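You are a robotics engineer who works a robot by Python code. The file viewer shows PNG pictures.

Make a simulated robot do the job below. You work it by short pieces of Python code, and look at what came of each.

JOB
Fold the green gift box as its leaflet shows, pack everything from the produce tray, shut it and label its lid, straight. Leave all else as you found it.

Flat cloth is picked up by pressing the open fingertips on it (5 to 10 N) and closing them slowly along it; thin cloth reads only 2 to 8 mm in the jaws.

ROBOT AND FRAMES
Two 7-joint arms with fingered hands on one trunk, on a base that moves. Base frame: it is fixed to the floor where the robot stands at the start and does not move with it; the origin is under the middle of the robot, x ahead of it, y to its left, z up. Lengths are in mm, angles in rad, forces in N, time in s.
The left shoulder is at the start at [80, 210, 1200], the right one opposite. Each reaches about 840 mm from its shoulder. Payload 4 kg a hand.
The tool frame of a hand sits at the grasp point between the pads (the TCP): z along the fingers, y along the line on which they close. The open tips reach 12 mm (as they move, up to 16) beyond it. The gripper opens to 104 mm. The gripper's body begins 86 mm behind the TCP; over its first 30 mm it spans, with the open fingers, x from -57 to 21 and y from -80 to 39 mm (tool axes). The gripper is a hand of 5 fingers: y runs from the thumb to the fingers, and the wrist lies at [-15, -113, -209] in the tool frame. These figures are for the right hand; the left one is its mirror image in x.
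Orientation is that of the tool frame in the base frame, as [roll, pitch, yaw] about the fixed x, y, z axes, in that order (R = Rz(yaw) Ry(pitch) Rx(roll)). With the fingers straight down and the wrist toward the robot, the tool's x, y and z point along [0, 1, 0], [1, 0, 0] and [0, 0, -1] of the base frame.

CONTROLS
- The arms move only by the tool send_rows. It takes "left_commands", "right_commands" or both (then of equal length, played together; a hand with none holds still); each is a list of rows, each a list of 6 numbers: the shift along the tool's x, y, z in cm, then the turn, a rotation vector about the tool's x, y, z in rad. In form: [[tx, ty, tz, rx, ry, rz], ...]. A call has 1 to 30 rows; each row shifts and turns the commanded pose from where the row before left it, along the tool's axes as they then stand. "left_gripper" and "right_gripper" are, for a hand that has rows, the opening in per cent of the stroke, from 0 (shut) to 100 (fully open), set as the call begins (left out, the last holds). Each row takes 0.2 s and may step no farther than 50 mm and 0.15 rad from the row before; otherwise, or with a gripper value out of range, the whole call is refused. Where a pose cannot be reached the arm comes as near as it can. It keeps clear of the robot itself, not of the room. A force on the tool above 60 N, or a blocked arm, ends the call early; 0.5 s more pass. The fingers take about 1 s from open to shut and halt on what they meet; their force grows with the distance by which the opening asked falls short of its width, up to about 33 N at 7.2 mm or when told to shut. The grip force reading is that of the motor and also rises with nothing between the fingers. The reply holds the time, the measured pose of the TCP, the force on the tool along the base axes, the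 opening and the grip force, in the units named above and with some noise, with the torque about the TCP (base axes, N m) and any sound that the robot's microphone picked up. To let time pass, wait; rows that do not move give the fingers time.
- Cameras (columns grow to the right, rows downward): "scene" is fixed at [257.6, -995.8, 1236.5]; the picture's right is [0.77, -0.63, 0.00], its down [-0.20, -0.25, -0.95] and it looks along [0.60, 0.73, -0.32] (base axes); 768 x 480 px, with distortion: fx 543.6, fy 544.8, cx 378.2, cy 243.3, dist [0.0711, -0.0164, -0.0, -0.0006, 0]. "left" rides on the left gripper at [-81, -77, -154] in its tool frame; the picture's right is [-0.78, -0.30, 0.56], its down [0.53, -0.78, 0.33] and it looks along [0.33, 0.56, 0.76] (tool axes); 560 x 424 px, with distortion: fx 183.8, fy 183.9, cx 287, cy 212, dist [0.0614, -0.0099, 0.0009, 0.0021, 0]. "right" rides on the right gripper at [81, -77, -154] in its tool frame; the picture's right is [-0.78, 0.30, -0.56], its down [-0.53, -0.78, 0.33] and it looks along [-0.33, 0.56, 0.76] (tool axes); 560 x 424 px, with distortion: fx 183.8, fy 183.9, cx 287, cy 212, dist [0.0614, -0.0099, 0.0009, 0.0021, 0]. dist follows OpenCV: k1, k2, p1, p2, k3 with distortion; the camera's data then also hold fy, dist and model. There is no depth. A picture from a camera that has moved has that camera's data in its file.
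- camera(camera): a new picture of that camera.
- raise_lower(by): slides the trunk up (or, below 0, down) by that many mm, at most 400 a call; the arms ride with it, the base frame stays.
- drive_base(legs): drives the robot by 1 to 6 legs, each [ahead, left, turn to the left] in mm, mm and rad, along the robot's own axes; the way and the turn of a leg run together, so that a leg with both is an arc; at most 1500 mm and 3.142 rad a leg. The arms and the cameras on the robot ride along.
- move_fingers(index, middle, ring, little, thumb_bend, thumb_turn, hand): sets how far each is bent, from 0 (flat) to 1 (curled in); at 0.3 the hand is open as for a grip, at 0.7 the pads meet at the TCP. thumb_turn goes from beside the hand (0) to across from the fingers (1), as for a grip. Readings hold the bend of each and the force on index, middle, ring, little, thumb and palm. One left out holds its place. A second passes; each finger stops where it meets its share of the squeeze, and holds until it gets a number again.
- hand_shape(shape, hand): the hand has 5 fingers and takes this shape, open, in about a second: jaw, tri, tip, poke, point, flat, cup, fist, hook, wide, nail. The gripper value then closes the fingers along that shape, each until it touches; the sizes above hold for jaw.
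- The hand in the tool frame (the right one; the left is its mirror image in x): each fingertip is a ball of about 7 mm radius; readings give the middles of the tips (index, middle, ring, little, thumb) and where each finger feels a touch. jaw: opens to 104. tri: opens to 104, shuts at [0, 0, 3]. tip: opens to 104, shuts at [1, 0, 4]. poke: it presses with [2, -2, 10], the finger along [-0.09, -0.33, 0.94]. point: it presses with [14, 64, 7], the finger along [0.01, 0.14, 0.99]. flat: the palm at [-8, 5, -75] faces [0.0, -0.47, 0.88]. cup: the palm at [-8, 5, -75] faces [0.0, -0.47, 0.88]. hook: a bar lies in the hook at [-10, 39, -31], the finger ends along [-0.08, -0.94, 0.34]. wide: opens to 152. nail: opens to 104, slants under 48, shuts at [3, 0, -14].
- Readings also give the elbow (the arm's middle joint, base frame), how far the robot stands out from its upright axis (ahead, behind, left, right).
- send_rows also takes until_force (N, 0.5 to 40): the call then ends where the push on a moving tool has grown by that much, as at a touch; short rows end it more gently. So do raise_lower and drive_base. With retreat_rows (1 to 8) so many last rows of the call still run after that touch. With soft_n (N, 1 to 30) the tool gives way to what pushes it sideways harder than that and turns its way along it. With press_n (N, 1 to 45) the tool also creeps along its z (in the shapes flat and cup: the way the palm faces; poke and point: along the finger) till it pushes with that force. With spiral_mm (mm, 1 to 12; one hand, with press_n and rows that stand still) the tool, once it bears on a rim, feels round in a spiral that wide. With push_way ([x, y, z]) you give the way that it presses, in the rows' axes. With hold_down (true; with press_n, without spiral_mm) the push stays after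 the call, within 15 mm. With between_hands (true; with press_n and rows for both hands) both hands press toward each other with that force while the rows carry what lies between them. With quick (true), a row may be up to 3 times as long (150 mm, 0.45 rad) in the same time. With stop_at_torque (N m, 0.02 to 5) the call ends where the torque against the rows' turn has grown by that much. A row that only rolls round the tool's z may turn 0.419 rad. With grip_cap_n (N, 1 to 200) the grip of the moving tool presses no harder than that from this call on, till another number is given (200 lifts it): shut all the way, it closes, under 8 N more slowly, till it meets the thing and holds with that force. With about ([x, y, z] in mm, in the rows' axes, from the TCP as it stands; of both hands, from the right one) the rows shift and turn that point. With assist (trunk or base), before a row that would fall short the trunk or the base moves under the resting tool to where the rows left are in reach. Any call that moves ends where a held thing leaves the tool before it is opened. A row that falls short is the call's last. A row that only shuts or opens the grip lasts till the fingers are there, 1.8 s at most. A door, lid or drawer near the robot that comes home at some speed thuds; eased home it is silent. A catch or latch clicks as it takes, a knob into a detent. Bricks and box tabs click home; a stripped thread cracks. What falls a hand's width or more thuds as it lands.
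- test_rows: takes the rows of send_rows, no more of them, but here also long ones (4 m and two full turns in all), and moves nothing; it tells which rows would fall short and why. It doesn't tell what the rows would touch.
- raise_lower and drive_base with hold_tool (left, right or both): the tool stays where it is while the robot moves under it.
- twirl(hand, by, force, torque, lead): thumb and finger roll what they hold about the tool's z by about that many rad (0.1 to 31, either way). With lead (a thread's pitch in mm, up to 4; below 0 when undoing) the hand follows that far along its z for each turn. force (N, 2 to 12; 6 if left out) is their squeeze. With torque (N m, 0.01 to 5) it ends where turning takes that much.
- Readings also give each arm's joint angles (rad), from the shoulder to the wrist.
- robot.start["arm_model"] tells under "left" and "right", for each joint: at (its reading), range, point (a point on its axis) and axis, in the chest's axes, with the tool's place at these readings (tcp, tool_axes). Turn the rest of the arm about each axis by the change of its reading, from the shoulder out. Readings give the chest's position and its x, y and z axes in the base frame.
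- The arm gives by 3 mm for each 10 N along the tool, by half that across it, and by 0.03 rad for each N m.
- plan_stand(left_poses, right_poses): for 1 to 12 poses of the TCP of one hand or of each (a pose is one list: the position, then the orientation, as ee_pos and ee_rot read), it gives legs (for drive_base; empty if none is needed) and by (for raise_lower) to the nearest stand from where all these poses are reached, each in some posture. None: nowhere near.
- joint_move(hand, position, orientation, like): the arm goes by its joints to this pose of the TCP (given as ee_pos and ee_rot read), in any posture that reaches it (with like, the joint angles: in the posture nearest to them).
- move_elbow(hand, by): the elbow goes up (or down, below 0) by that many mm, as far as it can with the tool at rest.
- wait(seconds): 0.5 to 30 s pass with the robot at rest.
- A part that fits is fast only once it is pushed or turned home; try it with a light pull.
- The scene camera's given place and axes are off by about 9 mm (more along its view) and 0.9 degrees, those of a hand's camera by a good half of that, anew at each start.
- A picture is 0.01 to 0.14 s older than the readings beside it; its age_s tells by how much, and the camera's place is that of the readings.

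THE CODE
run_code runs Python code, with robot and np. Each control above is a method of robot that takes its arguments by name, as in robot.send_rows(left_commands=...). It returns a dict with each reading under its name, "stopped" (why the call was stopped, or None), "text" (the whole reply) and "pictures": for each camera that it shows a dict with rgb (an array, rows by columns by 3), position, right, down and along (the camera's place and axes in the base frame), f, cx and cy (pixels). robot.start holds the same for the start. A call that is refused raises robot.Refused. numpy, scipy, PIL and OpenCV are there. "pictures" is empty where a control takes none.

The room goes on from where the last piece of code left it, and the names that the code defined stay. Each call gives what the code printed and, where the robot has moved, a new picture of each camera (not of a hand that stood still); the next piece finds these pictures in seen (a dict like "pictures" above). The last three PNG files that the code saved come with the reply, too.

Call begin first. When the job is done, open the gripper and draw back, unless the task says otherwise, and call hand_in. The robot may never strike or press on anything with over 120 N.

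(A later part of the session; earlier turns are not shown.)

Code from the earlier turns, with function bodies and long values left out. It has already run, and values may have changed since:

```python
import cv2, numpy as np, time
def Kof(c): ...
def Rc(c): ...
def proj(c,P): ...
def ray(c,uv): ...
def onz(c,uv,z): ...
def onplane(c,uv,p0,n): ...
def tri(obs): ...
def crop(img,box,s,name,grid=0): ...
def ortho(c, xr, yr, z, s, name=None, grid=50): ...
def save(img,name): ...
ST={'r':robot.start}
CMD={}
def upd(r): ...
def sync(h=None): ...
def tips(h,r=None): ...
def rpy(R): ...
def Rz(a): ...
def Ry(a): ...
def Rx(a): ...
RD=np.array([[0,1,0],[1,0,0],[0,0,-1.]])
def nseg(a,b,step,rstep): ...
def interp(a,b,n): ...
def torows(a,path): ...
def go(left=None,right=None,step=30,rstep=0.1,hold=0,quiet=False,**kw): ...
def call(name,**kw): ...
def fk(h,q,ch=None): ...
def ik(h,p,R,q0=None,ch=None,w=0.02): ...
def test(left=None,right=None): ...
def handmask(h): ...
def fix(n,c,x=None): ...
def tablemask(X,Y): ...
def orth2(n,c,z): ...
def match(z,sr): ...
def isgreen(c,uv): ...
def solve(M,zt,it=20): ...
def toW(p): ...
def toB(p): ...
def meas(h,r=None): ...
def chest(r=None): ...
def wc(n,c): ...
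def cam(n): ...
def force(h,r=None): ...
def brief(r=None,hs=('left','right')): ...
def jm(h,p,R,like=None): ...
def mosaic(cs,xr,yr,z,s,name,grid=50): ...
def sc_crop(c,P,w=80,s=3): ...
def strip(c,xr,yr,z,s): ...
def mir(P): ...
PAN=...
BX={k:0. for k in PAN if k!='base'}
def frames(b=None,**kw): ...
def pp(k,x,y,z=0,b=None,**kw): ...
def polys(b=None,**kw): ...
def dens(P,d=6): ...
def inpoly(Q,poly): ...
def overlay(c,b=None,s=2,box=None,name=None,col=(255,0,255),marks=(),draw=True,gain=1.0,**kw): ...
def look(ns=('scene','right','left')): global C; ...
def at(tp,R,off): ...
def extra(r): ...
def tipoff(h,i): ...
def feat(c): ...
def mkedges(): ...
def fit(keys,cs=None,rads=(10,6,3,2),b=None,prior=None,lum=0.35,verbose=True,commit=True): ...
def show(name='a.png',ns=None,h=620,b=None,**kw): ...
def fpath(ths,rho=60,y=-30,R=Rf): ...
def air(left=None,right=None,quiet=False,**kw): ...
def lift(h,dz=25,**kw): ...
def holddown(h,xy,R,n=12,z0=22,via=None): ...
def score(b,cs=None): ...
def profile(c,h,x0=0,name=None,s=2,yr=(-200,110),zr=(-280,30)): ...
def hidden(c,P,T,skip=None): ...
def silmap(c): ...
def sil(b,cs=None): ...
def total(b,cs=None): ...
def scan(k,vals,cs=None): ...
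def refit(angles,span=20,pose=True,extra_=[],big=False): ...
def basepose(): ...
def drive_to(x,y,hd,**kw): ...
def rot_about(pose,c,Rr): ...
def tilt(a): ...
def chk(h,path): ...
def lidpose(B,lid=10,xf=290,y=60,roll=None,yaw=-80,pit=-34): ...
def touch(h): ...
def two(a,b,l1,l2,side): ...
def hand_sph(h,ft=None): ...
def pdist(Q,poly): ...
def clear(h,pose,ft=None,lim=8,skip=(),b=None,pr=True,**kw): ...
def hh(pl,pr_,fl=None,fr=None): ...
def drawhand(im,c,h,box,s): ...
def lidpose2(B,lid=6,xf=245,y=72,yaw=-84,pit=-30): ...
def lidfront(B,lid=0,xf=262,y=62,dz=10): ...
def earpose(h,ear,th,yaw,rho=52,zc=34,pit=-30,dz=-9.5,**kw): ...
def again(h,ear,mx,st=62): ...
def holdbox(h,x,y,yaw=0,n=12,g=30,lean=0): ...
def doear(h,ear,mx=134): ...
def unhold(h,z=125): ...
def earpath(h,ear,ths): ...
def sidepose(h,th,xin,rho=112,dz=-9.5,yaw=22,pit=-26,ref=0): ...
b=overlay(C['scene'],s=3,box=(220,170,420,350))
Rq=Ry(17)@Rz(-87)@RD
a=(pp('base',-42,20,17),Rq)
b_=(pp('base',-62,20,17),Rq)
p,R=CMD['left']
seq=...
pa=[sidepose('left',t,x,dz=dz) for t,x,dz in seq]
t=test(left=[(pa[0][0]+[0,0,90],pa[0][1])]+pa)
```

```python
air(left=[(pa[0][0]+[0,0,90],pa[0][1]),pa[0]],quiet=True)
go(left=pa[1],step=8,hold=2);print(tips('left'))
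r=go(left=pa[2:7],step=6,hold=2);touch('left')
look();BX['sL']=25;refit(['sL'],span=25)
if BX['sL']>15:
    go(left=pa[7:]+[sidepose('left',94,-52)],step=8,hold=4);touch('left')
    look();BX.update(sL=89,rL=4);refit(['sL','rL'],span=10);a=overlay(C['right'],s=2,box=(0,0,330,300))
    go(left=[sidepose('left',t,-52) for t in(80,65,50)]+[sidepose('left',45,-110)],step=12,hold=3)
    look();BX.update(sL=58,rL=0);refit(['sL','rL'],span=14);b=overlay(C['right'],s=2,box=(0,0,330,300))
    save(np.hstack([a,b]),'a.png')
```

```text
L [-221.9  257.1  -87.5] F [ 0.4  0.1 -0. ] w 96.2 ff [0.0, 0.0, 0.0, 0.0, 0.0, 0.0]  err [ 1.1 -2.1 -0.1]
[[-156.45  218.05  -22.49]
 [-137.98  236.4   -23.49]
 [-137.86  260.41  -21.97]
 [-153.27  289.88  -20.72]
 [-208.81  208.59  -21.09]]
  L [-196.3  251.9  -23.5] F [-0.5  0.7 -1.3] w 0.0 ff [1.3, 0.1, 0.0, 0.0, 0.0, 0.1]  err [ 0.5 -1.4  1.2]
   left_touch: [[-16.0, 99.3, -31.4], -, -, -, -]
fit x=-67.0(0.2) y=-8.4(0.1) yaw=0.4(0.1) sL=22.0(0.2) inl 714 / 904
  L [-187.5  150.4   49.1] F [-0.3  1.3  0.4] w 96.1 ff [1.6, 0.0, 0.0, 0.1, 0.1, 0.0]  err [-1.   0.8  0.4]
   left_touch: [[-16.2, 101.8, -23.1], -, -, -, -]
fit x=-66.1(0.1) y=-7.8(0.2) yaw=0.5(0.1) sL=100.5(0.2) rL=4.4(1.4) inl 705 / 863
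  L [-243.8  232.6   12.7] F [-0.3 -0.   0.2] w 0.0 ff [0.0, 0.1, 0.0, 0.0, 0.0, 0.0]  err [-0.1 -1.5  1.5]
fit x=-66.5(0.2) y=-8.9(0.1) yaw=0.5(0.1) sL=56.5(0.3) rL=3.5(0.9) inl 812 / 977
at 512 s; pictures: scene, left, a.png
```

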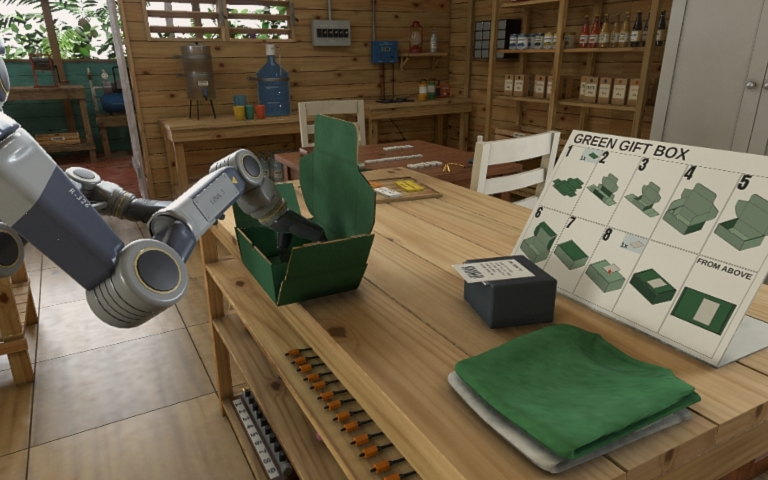

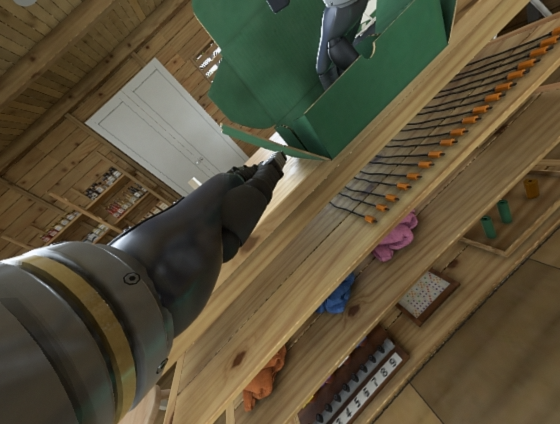

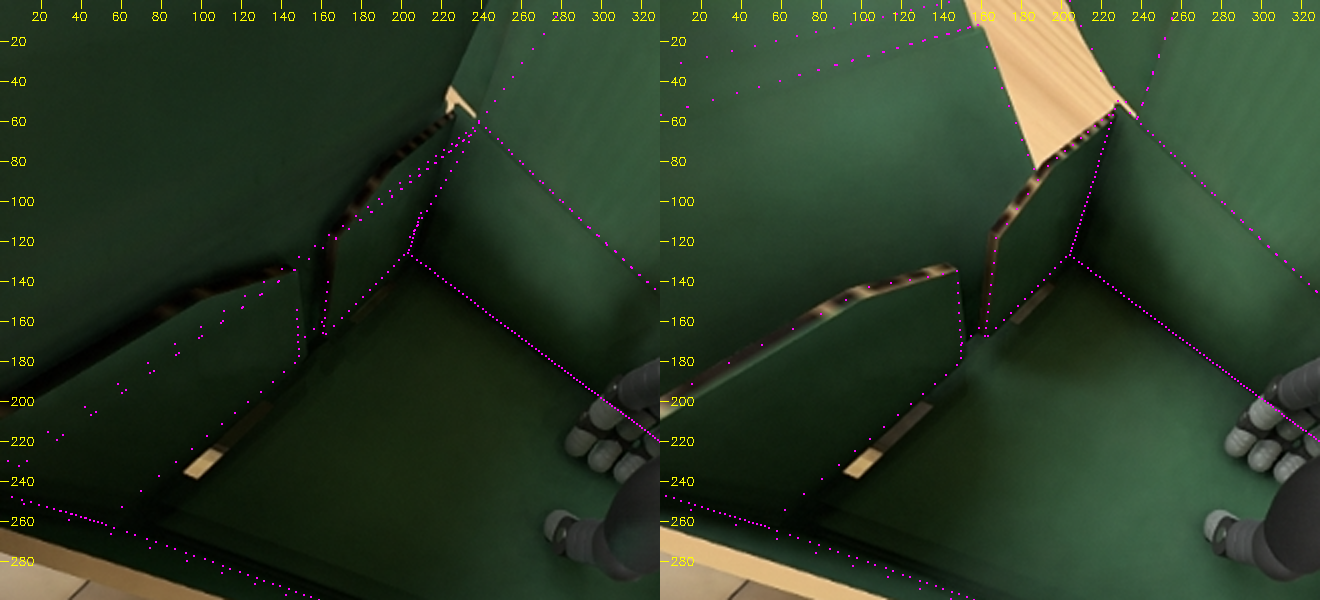

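```python
BX.update(sL=57,rL=1)
p,R=CMD['left'];air(left=[(p+[-10,40,50],R),(np.array([-190,330,130.]),Rz(-45)@Ry(-25)@RD)],quiet=True)
call('hand_shape',shape='jaw',hand='left')
go(left=CMD['left'],hold=4,left_gripper=55,quiet=True);print(ST['r']['left_fingertips'])
def jawft(h,g):
    y=7.6+0.515*g
    F=np.array([[6,y-.5,3.5],[-11,y,4],[-27.5,y,0.2],[-42.6,y+1,np.interp(g,[50,100],[-12.4,-19])],[-0.3,-y-.3,2.5]])
    return F*[-1,1,1] if h=='left' else F
def rollpose(h,s,phi,g,pit,rho=45,x=-8,yaw=88,snap=True):
    n='L' if h=='left' else 'R';sy=1 if h=='left' else -1;kw={'s'+n:s,'r'+n:phi}
    R=Rz(BX['yaw']-sy*yaw)@Ry(pit)@RD;ft=jawft(h,g)
    pose=at(pp('i'+n,x+11,sy*(203+rho),-9.5,**kw),R,ft[1])
    if snap:
        T=frames(**kw)['i'+n];N,P,r=hand_sph(h,ft);m=np.array([not k.startswith('thumb') for k in N])
        for _ in range(40):
            Q=(P@R.T+pose[0]-T[1])@T[0];d=pdist(Q,PAN['i'+n][3])-r-1.5
            ins=inpoly(Q,PAN['i'+n][3]);d=np.where(ins,-Q[:,2]-r-1.5,d)
            if d[m].min()>-0.5: break
            pose=(pose[0]-T[0][:,2]*1.0,R)
    return pose
PH=[(45,0,55,-40,50),(57,0,55,-40,50),(75,0,55,-32,50),(90,0,55,-25,50),(90,30,55,-18,48),(90,60,55,-10,46),(90,85,55,-4,45),(90,100,55,0,45),(90,120,50,0,45),(90,140,38,0,44),(90,160,25,0,43),(90,175,13,0,42),(90,180,9,0,42)]
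for s,ph,g,pit,rho in PH: clear('left',rollpose('left',s,ph,g,pit,rho),jawft('left',g),sL=s,rL=ph,lim=6)
Rr=Rz(BX['yaw']+25)@RD;hp=(pp('base',2,-42,14),Rr)
clear('right',hp,jawft('right',25),lim=10,skip=('base','table'))
print([hh(rollpose('left',s,ph,g,pit,rho),hp,jawft('left',g),jawft('right',25)) for s,ph,g,pit,rho in PH[3:9]])
t=test(left=[rollpose('left',*a) for a in PH])
```

```text
[[-5.5, 34.9, 3.5], [11.0, 35.8, 3.8], [27.9, 35.3, -0.3], [41.6, 38.1, -12.3], [-0.1, -36.5, 3.3]]
   [-78. 253.  58.] {'sL': 45, 'rL': 0} iL:middle -0; iL:ring 2; iL:index 5
   [-78. 229.  84.] {'sL': 57, 'rL': 0} iL:middle -0; iL:ring 3; iL:index 4
   [-77. 190. 112.] {'sL': 75, 'rL': 0} iL:middle -0; iL:ring 3; iL:index 3
   [-77. 154. 124.] {'sL': 90, 'rL': 0} iL:middle 0; iL:middle_tip 1; iL:index_tip 1
   [-77. 127. 125.] {'sL': 90, 'rL': 30} iL:middle_tip -0; iL:index_tip 0; iL:ring_tip 3
   [-77. 107. 114.] {'sL': 90, 'rL': 60} iL:middle_tip -0; iL:index_tip 0; iL:ring_tip 4
   [-77.  97.  99.] {'sL': 90, 'rL': 85} iL:middle_tip -0; iL:index_tip 0; iL:ring_tip 4
   [-77.  94.  89.] {'sL': 90, 'rL': 100} iL:middle_tip 0; iL:index_tip 1; iL:ring_tip 4
   [-77.  94.  73.] {'sL': 90, 'rL': 120} iL:middle_tip 0; iL:index_tip 0; iL:ring_tip 3
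   [-76.  95.  58.] {'sL': 90, 'rL': 140} sL:thumb_tip 3; iL:middle_tip 0; iL:index_tip 0; iL:ring_tip 2
   [-76. 100.  48.] {'sL': 90, 'rL': 160} sL:thumb_tip 1; iL:middle_tip 0; iL:index_tip 0; iL:ring_tip 1
   [-76. 104.  43.] {'sL': 90, 'rL': 175} eFL:thumb_tip 5; eFL:index_tip 5; eBL:ring_tip 3; eBL:middle_tip 4; eBL:little_tip 4; sL:thumb_tip -1; sL:thumb 5; iL:ring_tip -0; iL:middle_tip 0; iL:index_tip 0
   [-76. 105.  42.] {'sL': 90, 'rL': 180} eFL:index_tip 2; eFL:thumb_tip 3; eFL:middle_tip 5; eBL:ring_tip 1; eBL:middle_tip 2; eBL:little_tip 2; sL:thumb_tip -2; sL:thumb 3; iL:ring_tip 0; iL:little_tip 1; iL:middle_tip 1
   [-64. -51.  15.] {} B:ring 9
[('index', 'cam', 132), ('index', 'cam', 107), ('index', 'cam', 88), ('middle', 'palm', 72), ('middle', 'palm', 61), ('middle', 'palm', 55)]
TEST every row is in reach
left fingertips at the last pose, as now bent (base frame): [[749.0, -23.0, 858.0], [766.0, -27.0, 858.0], [782.0, -29.0, 862.0], [796.0, -34.0, 874.0], [766.0, 46.0, 859.0]]
at 519 s; pictures: scene, left
```

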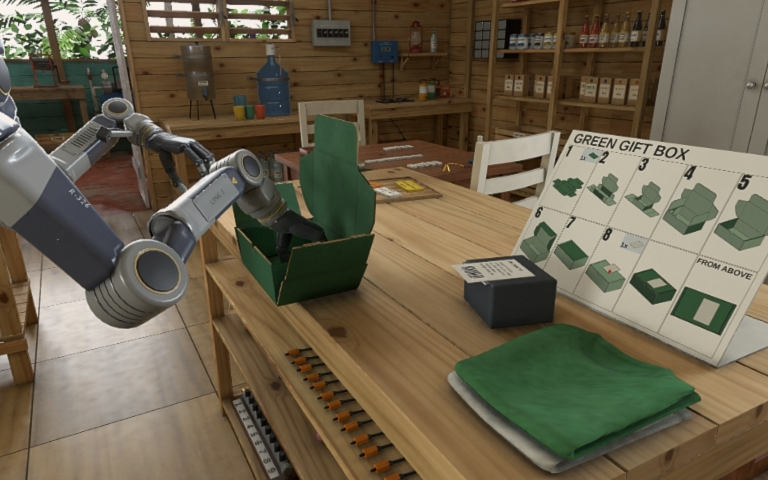

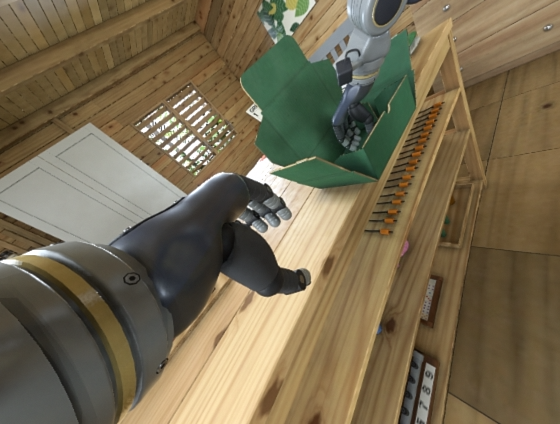

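```python
lift('right',15)
Rr=Rz(BX['yaw']+25)@Ry(2)@RD;c=pp('base',2,-42,0)
holddown('right',c[:2],Rr,16)
look(('scene','right'));refit([])
pa=[rollpose('left',*a) for a in PH]
air(left=[(pa[0][0]+[-20,40,20],pa[0][1]),pa[0]],quiet=True)
go(left=pa[1:4],step=8,rstep=0.06,hold=1);touch('left')
go(left=pa[4:7],step=6,rstep=0.06,hold=3);touch('left')
look();BX.update(sL=90,rL=85);refit(['rL'],span=16);show(ns=['scene','right'])
```

```text
>> STOP:stopped in row 5 (right hand): the force on the tool changed by as much as was asked; the commanded pose now l
  R [-62.7 -51.3  16.2] F [ 0.9 -0.8 13.8] w 31.5 ff [13.1, 3.9, 0.0, 0.0, 0.1, 0.1]  err [0. 0. 0.]
fit x=-67.1(0.1) y=-9.6(0.2) yaw=0.6(0.0) inl 479 / 647
  L [-77.8 155.1 121.7] F [ 0.7  0.5 -0.6] w 57.3 ff [0.0, 0.4, 0.0, 0.0, 0.0, 0.0]  err [ 0.2  2.  -2.7]
   left_touch: [-, [11.5, 54.9, -4.8], -, -, -]
  L [-77.5  98.7  97.9] F [0.2 0.6 1.9] w 57.8 ff [0.9, 1.2, 0.0, 0.0, 0.0, 0.0]  err [-0.   2.3 -1.4]
   left_touch: [[-10.7, 40.0, 11.9], [7.0, 33.8, 11.7], -, -, -]
fit x=-66.5(0.1) y=-7.1(0.2) yaw=0.6(0.1) rL=103.9(1.3) inl 621 / 820
at 537 s; pictures: scene, right, left, a.png
```

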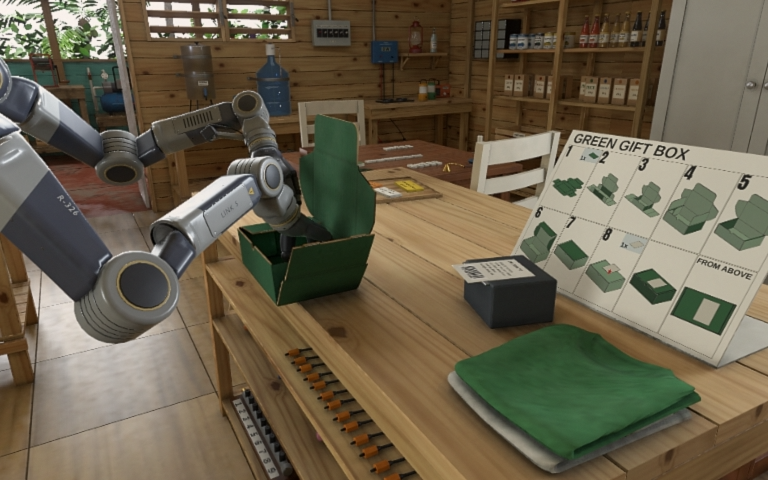

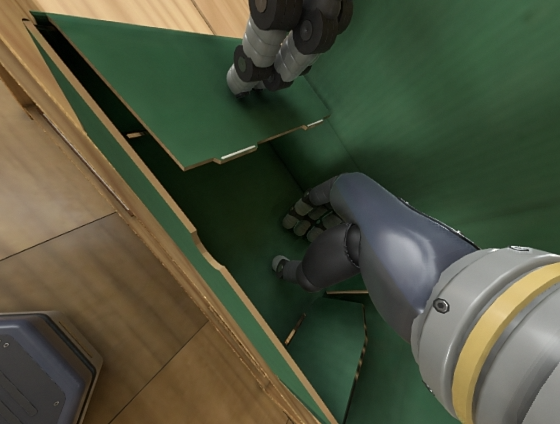

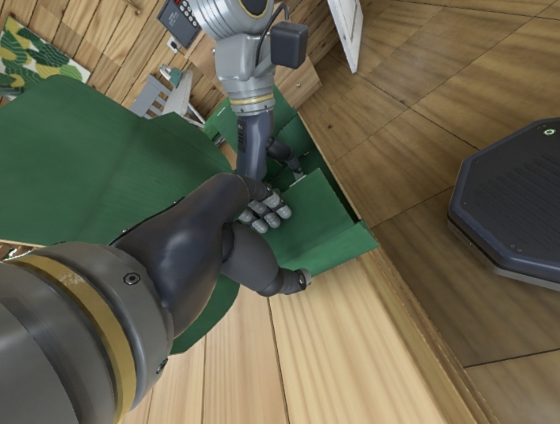

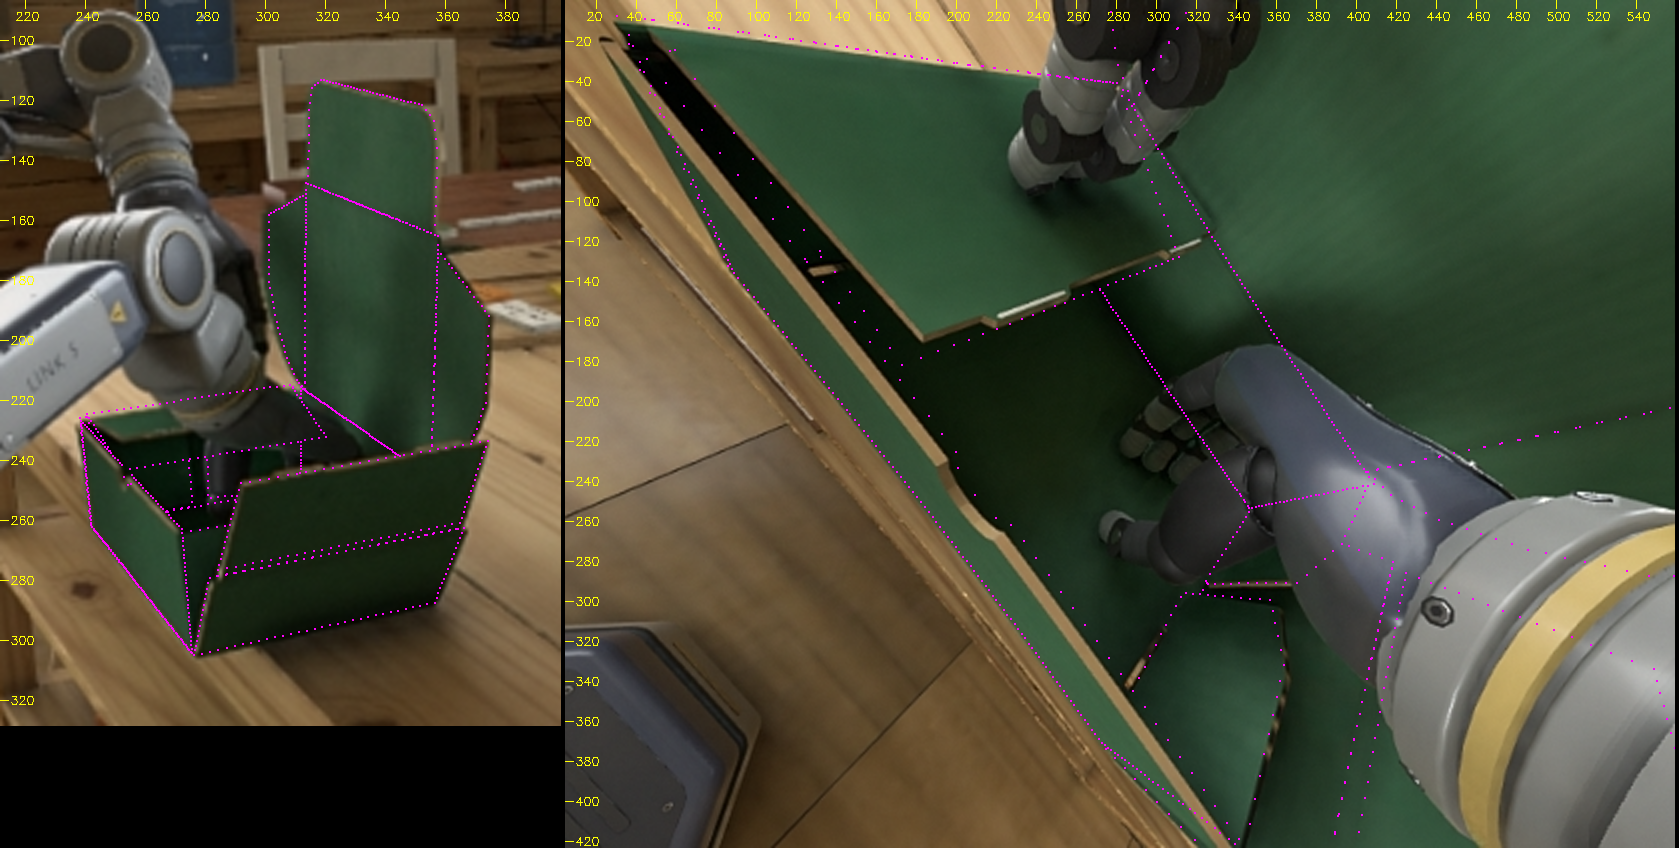

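```python
BX.update(y=-9.0,rL=90)
fit(['sL','rL','F'],cs=[C['right'],C['scene']],rads=(8,5,3,2))
go(left=rollpose('left',90,100,55,0,45),step=5,quiet=True)
go(left=[rollpose('left',90,112,50,0,45),rollpose('left',90,120,48,0,45)],step=5,hold=1,left_gripper=48);touch('left')
go(left=[rollpose('left',90,130,42,0,45)],step=4,hold=1,left_gripper=42);touch('left')
go(left=[rollpose('left',90,140,36,0,44)],step=4,hold=2,left_gripper=36);touch('left')
look();BX.update(sL=88,rL=140);fit(['sL','rL'],cs=[C['right'],C['scene']],rads=(12,8,5,3,2))
save(np.hstack([overlay(C['right'],s=2.2,box=(0,0,380,300)),overlay(C['left'],s=3.3,box=(220,130,420,330))]),'a.png')
```

```text
fit sL=89.2(0.1) rL=93.5(0.5) F=89.6(0.1) inl 485 / 606
  L [-75.9  93.8  70.8] F [-0.2 -1.6  3.5] w 50.5 ff [0.0, 2.2, 0.0, 0.0, 0.0, 0.0]  err [ 0.8  1.4 -1.9]
   left_touch: [-, [14.7, 31.8, 11.6], -, -, -]
  L [-76.   92.8  63.4] F [ 0.7 -0.7  2.7] w 44.9 ff [0.0, 2.7, 0.0, 0.0, 0.0, 0.0]  err [ 0.6  0.6 -1.5]
   left_touch: [-, [15.5, 28.1, 11.6], -, -, -]
  L [-75.5  95.2  58.1] F [-0.3 -1.6  2.3] w 37.5 ff [0.7, 2.4, 0.1, 0.0, 0.0, 0.0]  err [ 0.9  1.2 -0.4]
   left_touch: [[-6.1, 20.4, 8.3], [14.9, 24.6, 10.9], -, -, -]
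fit sL=89.0(0.1) rL=132.4(0.7) inl 427 / 559
at 542 s; pictures: scene, left, a.png
```

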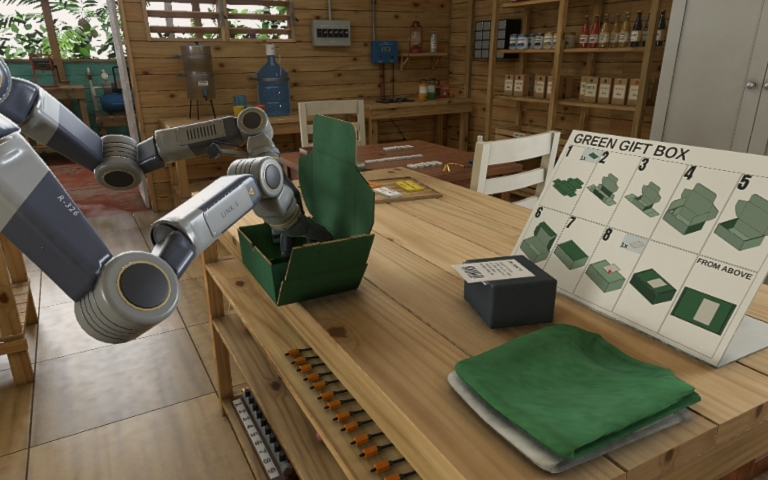

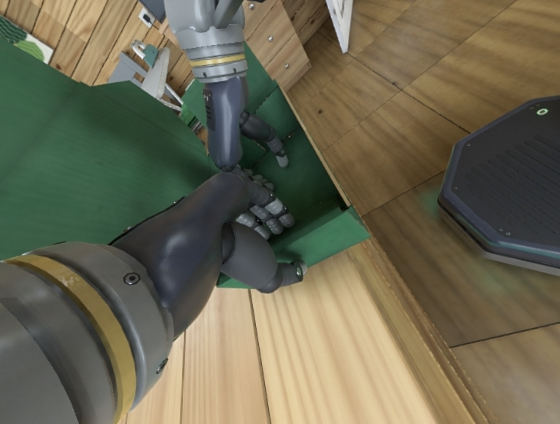

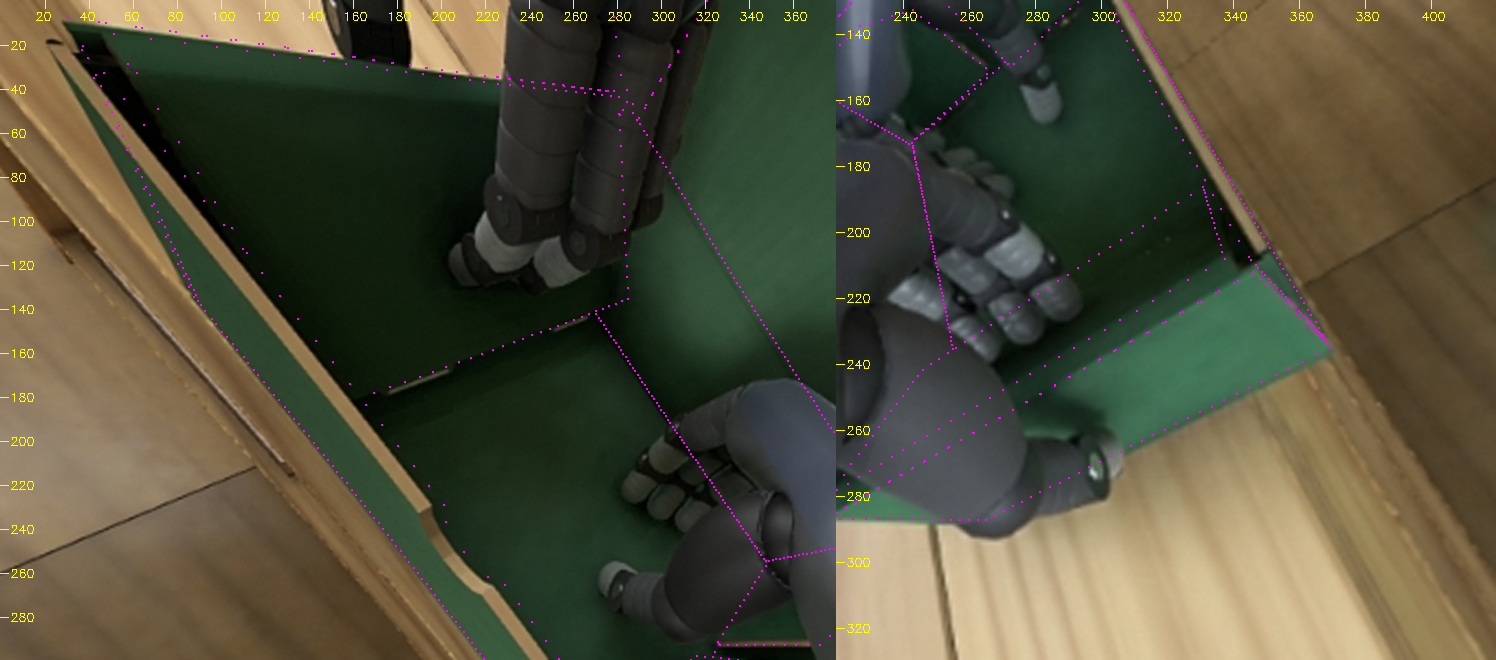

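```python
for ph,g,rho in[(150,30,44),(160,23,43),(170,16,42),(178,10,42)]:
    r=go(left=[rollpose('left',90,ph,g,0,rho)],step=4,hold=2,left_gripper=g);touch('left')
look();BX.update(sL=90,rL=175)
save(np.hstack([overlay(C['right'],s=2.2,box=(0,0,380,300),gain=2),overlay(C['left'],s=3.3,box=(220,130,420,330),gain=1.5)]),'a.png')
```

```text
L [-76.7  98.1  50.4] F [-0.3 -1.   2.2] w 27.5 ff [1.8, 0.9, 0.6, 0.0, 2.6, 0.1]  err [-0.3  2.1 -1.8]
   left_touch: [[-5.9, 14.7, 5.9], [10.8, 14.9, 6.2], [27.9, 13.3, 3.1], -, [-0.6, -12.6, 1.9]]
  L [-75.3  99.9  47.2] F [-1.3 -1.1  3.8] w 22.5 ff [1.5, 0.9, 0.3, 0.0, 0.3, 0.0]  err [ 0.9  1.  -0.7]
   left_touch: [[-6.1, 11.6, 5.7], [10.6, 12.5, 6.5], [27.7, 11.8, 1.9], -, -]
   >> STOP:stopped in row 2 (left hand): the held thing left the tool; the commanded pose is now the measured one
  L [-74.6 102.   46.1] F [-0.1  0.1  0.7] w 19.6 ff [10.2, 4.5, 2.1, 0.0, 17.6, 0.1]  err [0. 0. 0.]
   left_touch: [[-5.1, 10.9, 4.8], [11.3, 11.7, 5.1], [27.3, 10.8, 1.6], -, [-0.7, -10.1, 2.3]]
  L [-74.9 102.4  46.1] F [ 0.9 -2.1  7.2] w 15.7 ff [15.2, 7.3, 3.6, 1.0, 24.7, 0.0]  err [ 1.1 -2.5  3.6]
   left_touch: [[-4.7, 12.4, 5.0], [11.2, 12.1, 5.2], [26.8, 10.9, 0.7], [42.4, 7.4, -11.1], [-0.5, -8.8, 2.8]]
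at 547 s; pictures: scene, left, a.png
```

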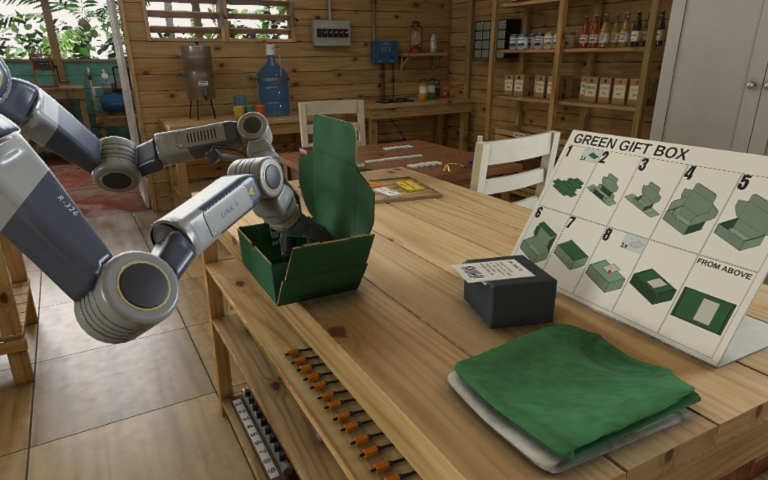

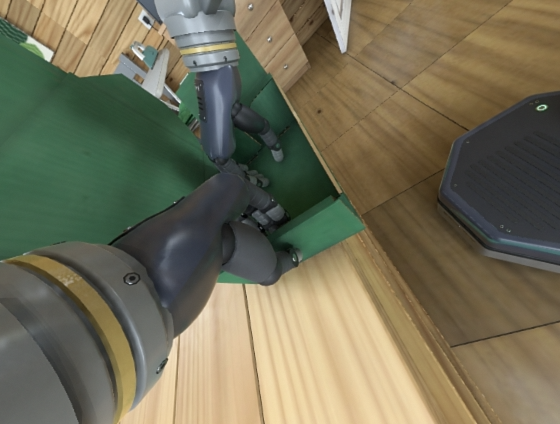

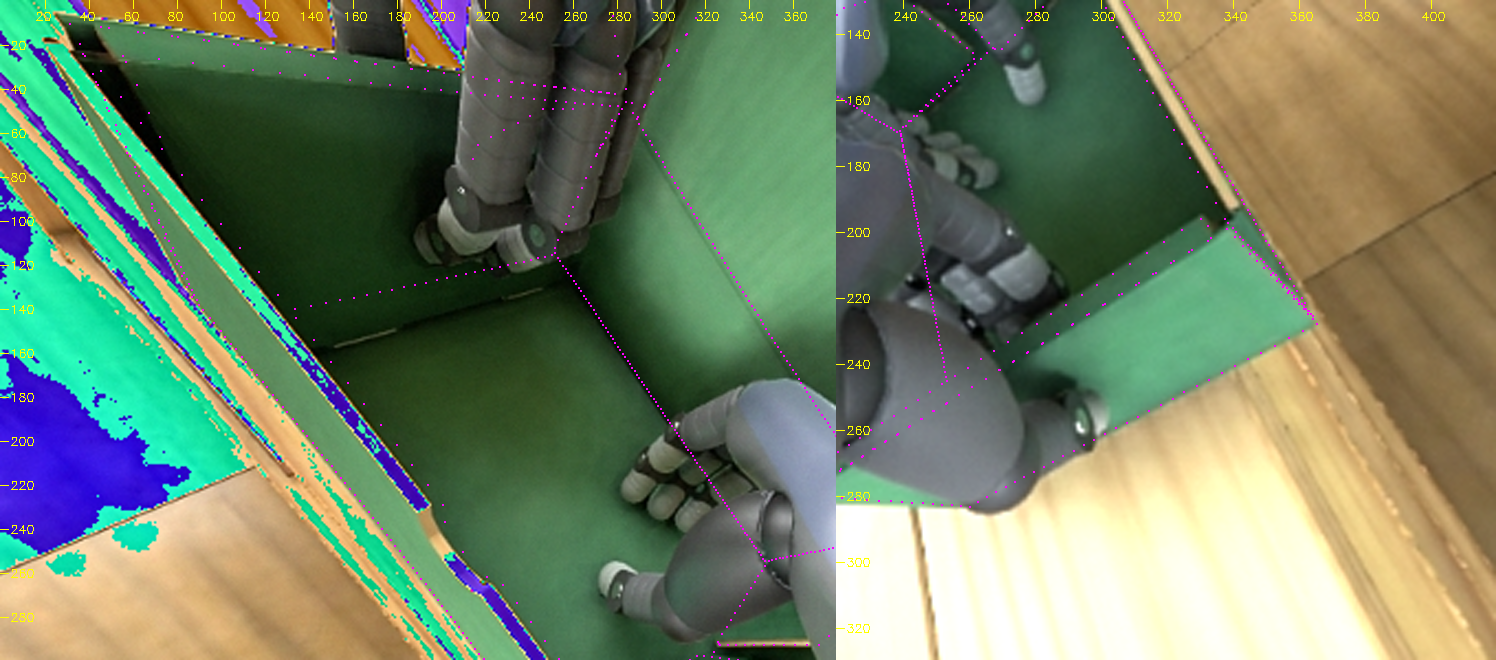

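```python
print(ST['r']['left_fingertips']);print(tips('left')-[BX['x'],BX['y'],0])
del BX['rL'];BX.update(pL=100.,iL=58.)
for pl in(70,90,110,130):
    b=dict(BX,pL=pl,iL=158-pl);b=fit(['sL','pL','iL'],cs=[C['right'],C['left'],C['scene']],rads=(8,5,3,2),b=b,commit=False);print(total(b))
def gam(c,g=0.6): 
    d=dict(c);d['rgb']=(255*(c['rgb']/255.)**g).astype(np.uint8);return d
a=crop(gam(C['right']),(10,0,130,90),6,None,20);b=crop(gam(C['right']),(120,100,290,190),6,None,20);c=crop(gam(C['left']),(290,165,380,255),6,None,20);d=crop(gam(C['scene']),(225,205,300,260),9,None,20)
save(np.vstack([np.hstack([a,b]),np.pad(np.hstack([c,np.pad(d,((0,45),(0,0),(0,0)))]),((0,0),(0,1740-540-675),(0,0)))]),'a.png')
```

```text
[[-5.2, 14.8, 3.9], [10.9, 15.4, 4.6], [27.0, 16.9, 0.3], [42.3, 13.0, -11.6], [0.6, -14.0, 1.5]]
[[-13.02  96.33  42.34]
 [  3.09  96.33  41.74]
 [ 19.21  95.48  46.16]
 [ 34.27 100.09  58.1 ]
 [ -8.32 125.35  44.44]]
fit sL=90.9(0.4) pL=25.3(4.8) iL=131.7(4.5) inl 647 / 804
30153.609102297825
fit sL=90.6(0.2) pL=52.2(2.0) iL=107.6(1.9) inl 650 / 809
30191.740765683513
fit sL=90.3(0.2) pL=101.6(3.9) iL=61.7(3.8) inl 661 / 833
30284.776493717938
fit sL=90.3(0.2) pL=100.8(4.1) iL=62.5(4.0) inl 661 / 834
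30284.938834259065
at 547 s; pictures: a.png
```

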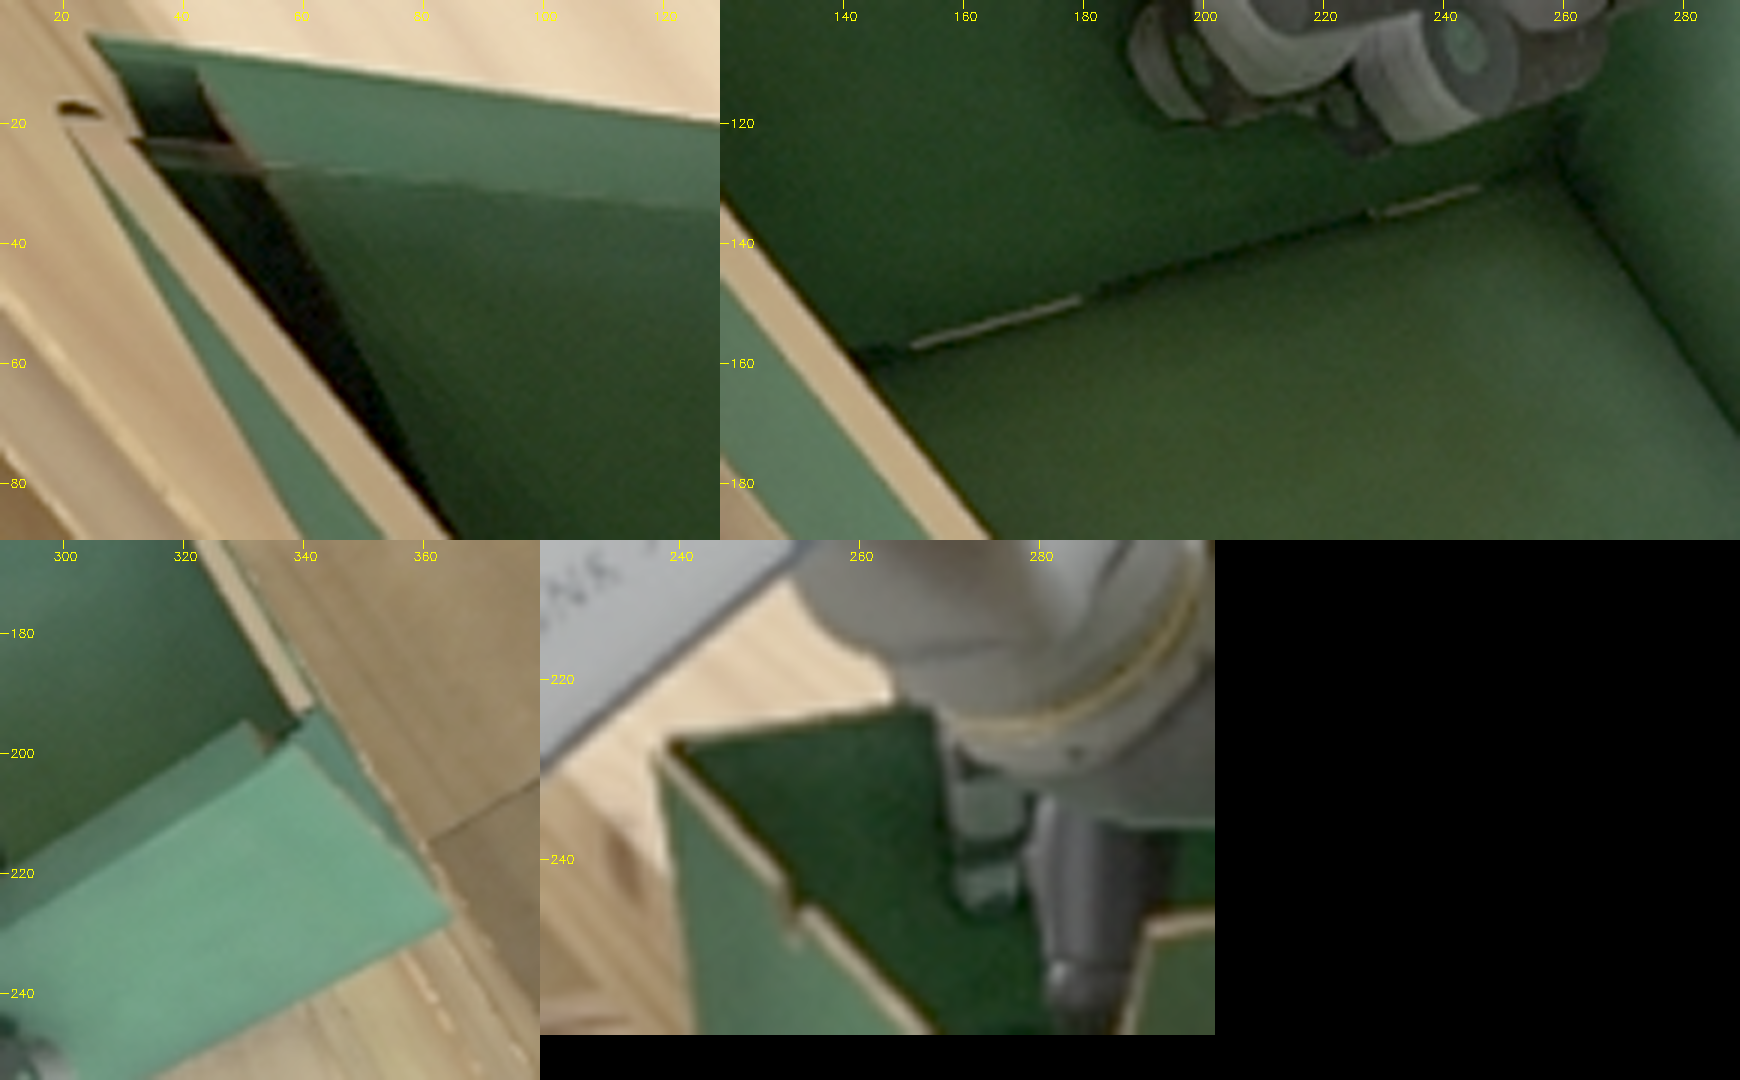

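```python
BX.update(sL=90,pL=100,iL=65)
sync('left');p,R=CMD['left']
go(left=(p+[0,-2,2],R),hold=4,left_gripper=27);touch('left')
sync('left');p,R=CMD['left']
q=pp('base',-8,104.5,0);q[2]=21
go(left=(q,R),step=4,hold=3);touch('left');print(tips('left')-[BX['x'],BX['y'],0])
look();save(np.hstack([crop(gam(C['right']),(0,0,330,220),2.6,None,20),crop(gam(C['left']),(250,150,393,293),4,None,20)]),'a.png')
```

```text
L [-76.9 100.7  44.4] F [ 0.3 -0.9  1.5] w 29.6 ff [0.2, 0.7, 0.5, 0.0, 0.0, 0.0]  err [-2.   0.3 -3.7]
   left_touch: [-, [11.2, 18.0, 6.4], [28.4, 17.1, 2.3], -, -]
  L [-75.6  95.4  22.5] F [ 0.6 -0.5  0.3] w 27.7 ff [0.2, 0.8, 0.1, 0.1, 0.5, 0.1]  err [-0.  -0.   1.5]
   left_touch: [-, [11.3, 14.8, 6.5], -, -, [0.1, -15.1, 2.2]]
[[-13.52  81.76  20.03]
 [  3.26  82.37  17.77]
 [ 18.75  83.33  22.21]
 [ 34.52  83.01  33.94]
 [ -9.7  125.96  19.29]]
at 551 s; pictures: scene, left, a.png
```

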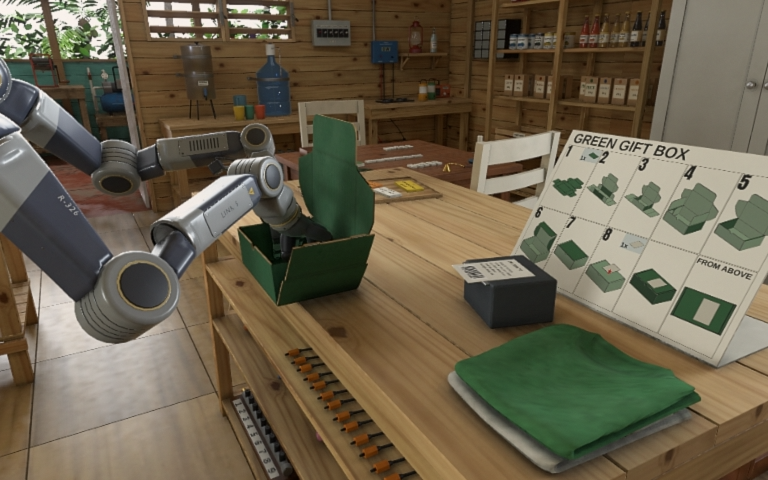

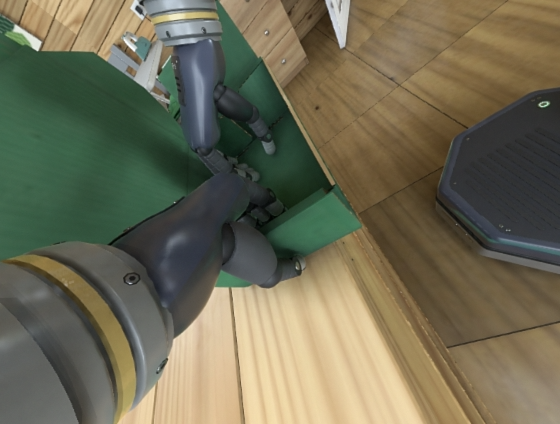

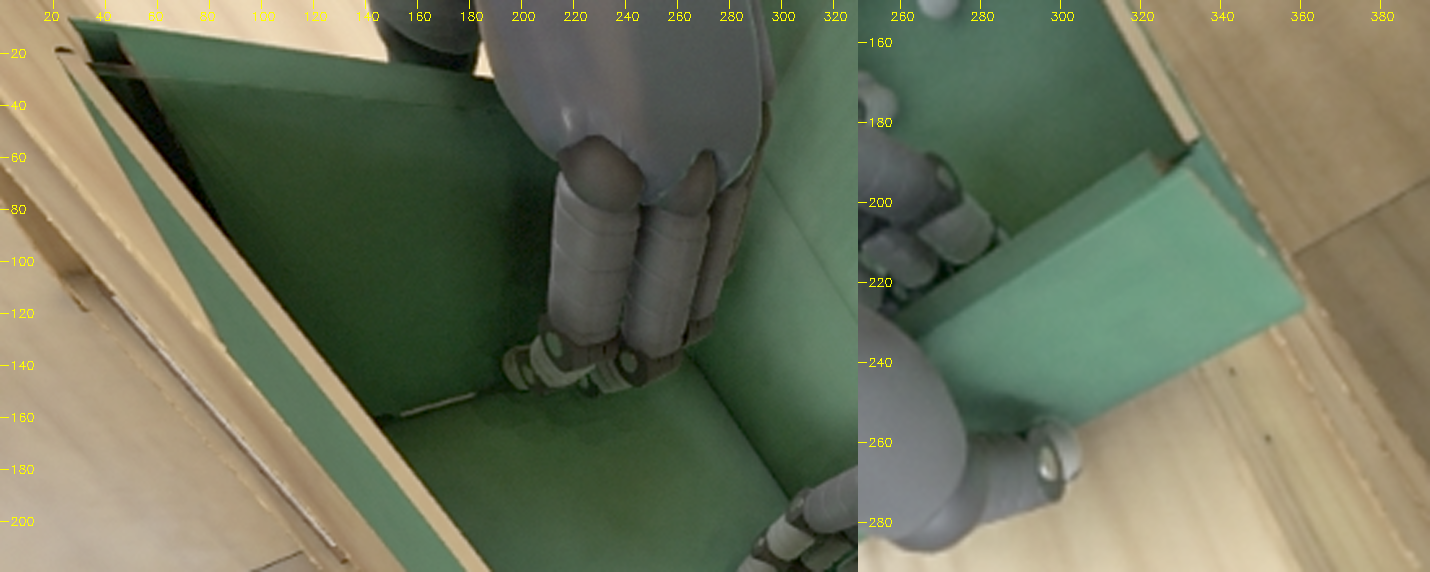

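```python
def pinchstep(h,g,z,x=-8,yo=126.3):
    sy=1 if h=='left' else -1
    q=pp('base',x,sy*(yo-(7.6+0.515*g)),0);q[2]=z
    r=go(**{h:(q,CMD[h][1]),h+'_gripper':g},step=3,hold=4)
    print('     tips y',np.round((tips(h)-pp('base',0,0,0))@frames()['base'][0][:,1],1))
    return r
for g,z in[(22,21.5),(17,22.5),(12,23.5),(7,24)]:
    r=pinchstep('left',g,z)
    if r['left_finger forces'][4]>24: break
look();save(np.hstack([crop(gam(C['right']),(0,0,330,220),2.6,None,20),crop(gam(C['left']),(250,150,393,293),4,None,20)]),'a.png')
```

```text
L [-75.4  98.5  22.7] F [-0.5  2.   0.1] w 23.3 ff [0.0, 0.1, 0.2, 0.0, 2.2, 0.0]  err [0.1 0.2 1.2]
     tips y [ 88.2  89.4  91.5  90.9 124. ]
  L [-75.5 101.8  23.9] F [-0.8  2.8 -2.2] w 22.0 ff [0.0, 0.0, 0.1, 0.0, 2.2, 0.1]  err [0.1 1.  1.4]
     tips y [ 94.6  94.6  96.3  95.5 124.9]
   >> heard: click, click
  L [-73.  104.3  25.5] F [-0.9  2.4 -1.7] w 13.0 ff [0.2, 0.3, 0.0, 0.4, 1.7, 0.1]  err [2.6 0.9 2. ]
     tips y [101.  101.1 100.1 102.9 122.8]
  L [-74.9 104.8  25.2] F [ 1.1 -3.1 -0.8] w 10.8 ff [4.0, 3.4, 1.6, 1.8, 7.1, 0.1]  err [ 0.7 -1.2  1.2]
     tips y [101.5 103.  101.5 103.2 121.9]
at 557 s; pictures: scene, left, a.png
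```

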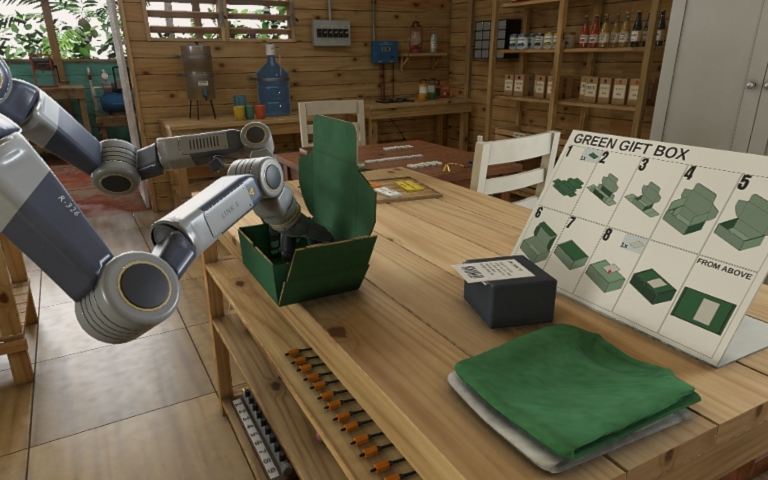

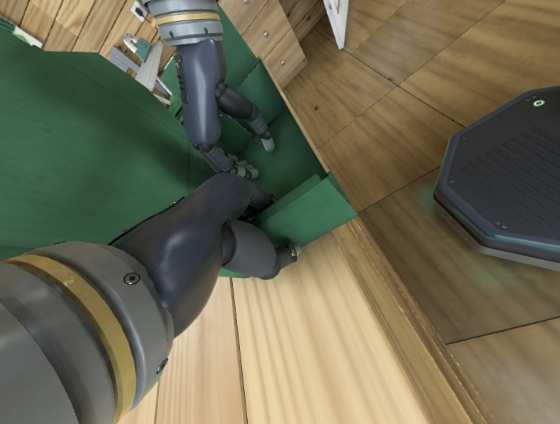

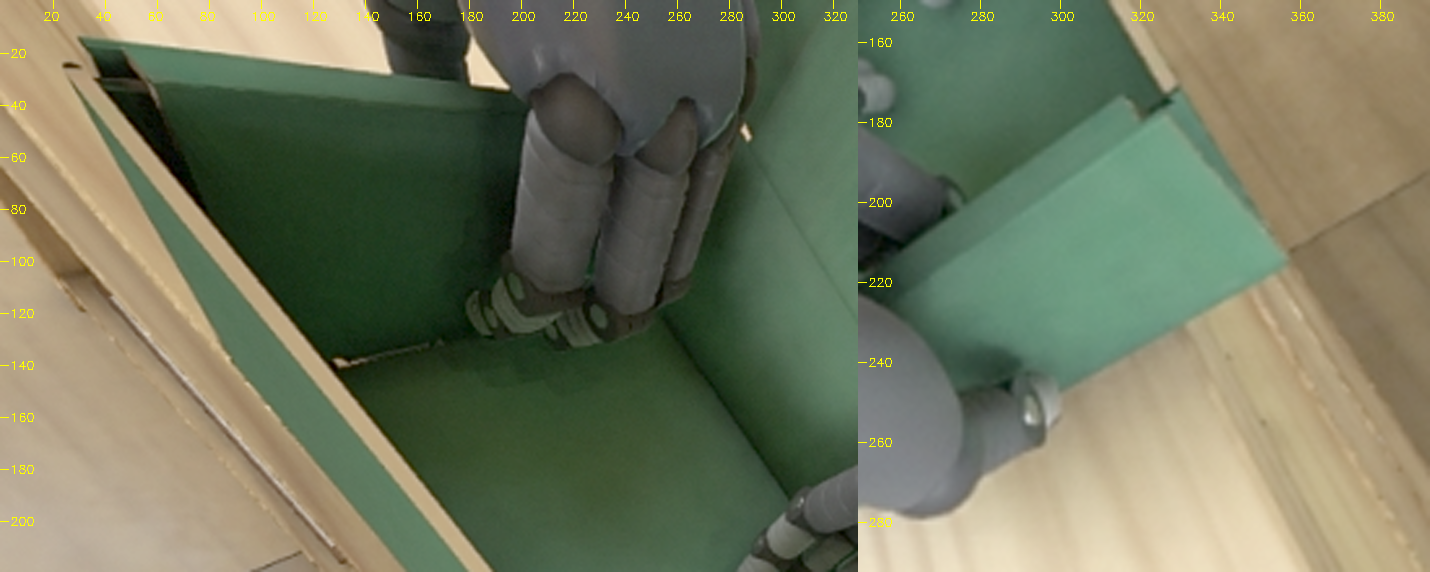

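```python
go(left=CMD['left'],hold=4,left_gripper=35,quiet=True)
p,R=CMD['left'];go(left=(p+[0,0,105],R),step=15,hold=2)
BX.pop('pL');BX.pop('iL');BX.update(rL=180,sL=90,eFL=90,eBL=90)
look();refit(['sL','B','F','sR'],span=5,big=True)
save(np.hstack([overlay(gam(C['right']),s=2.2,box=(0,0,380,260)),overlay(gam(C['scene']),s=3.3,box=(220,150,400,323))[:571]] if False else [overlay(gam(C['right']),s=2.2,box=(0,0,380,260))[:570],overlay(gam(C['scene']),s=3.3,box=(220,150,400,323))[:570]]),'a.png')
```

```text
L [-75.5 105.7 131.6] F [ 0.   0.2 -0.2] w 36.2 ff [0.0, 0.0, 0.0, 0.1, 0.0, 0.1]  err [ 0.1 -0.3  2.6]
fit x=-65.4(0.2) y=-10.5(0.3) yaw=1.0(0.1) sL=88.6(0.2) B=87.3(0.1) F=89.7(0.2) sR=57.0(0.2) inl 734 / 1009
at 561 s; pictures: scene, left, a.png
```

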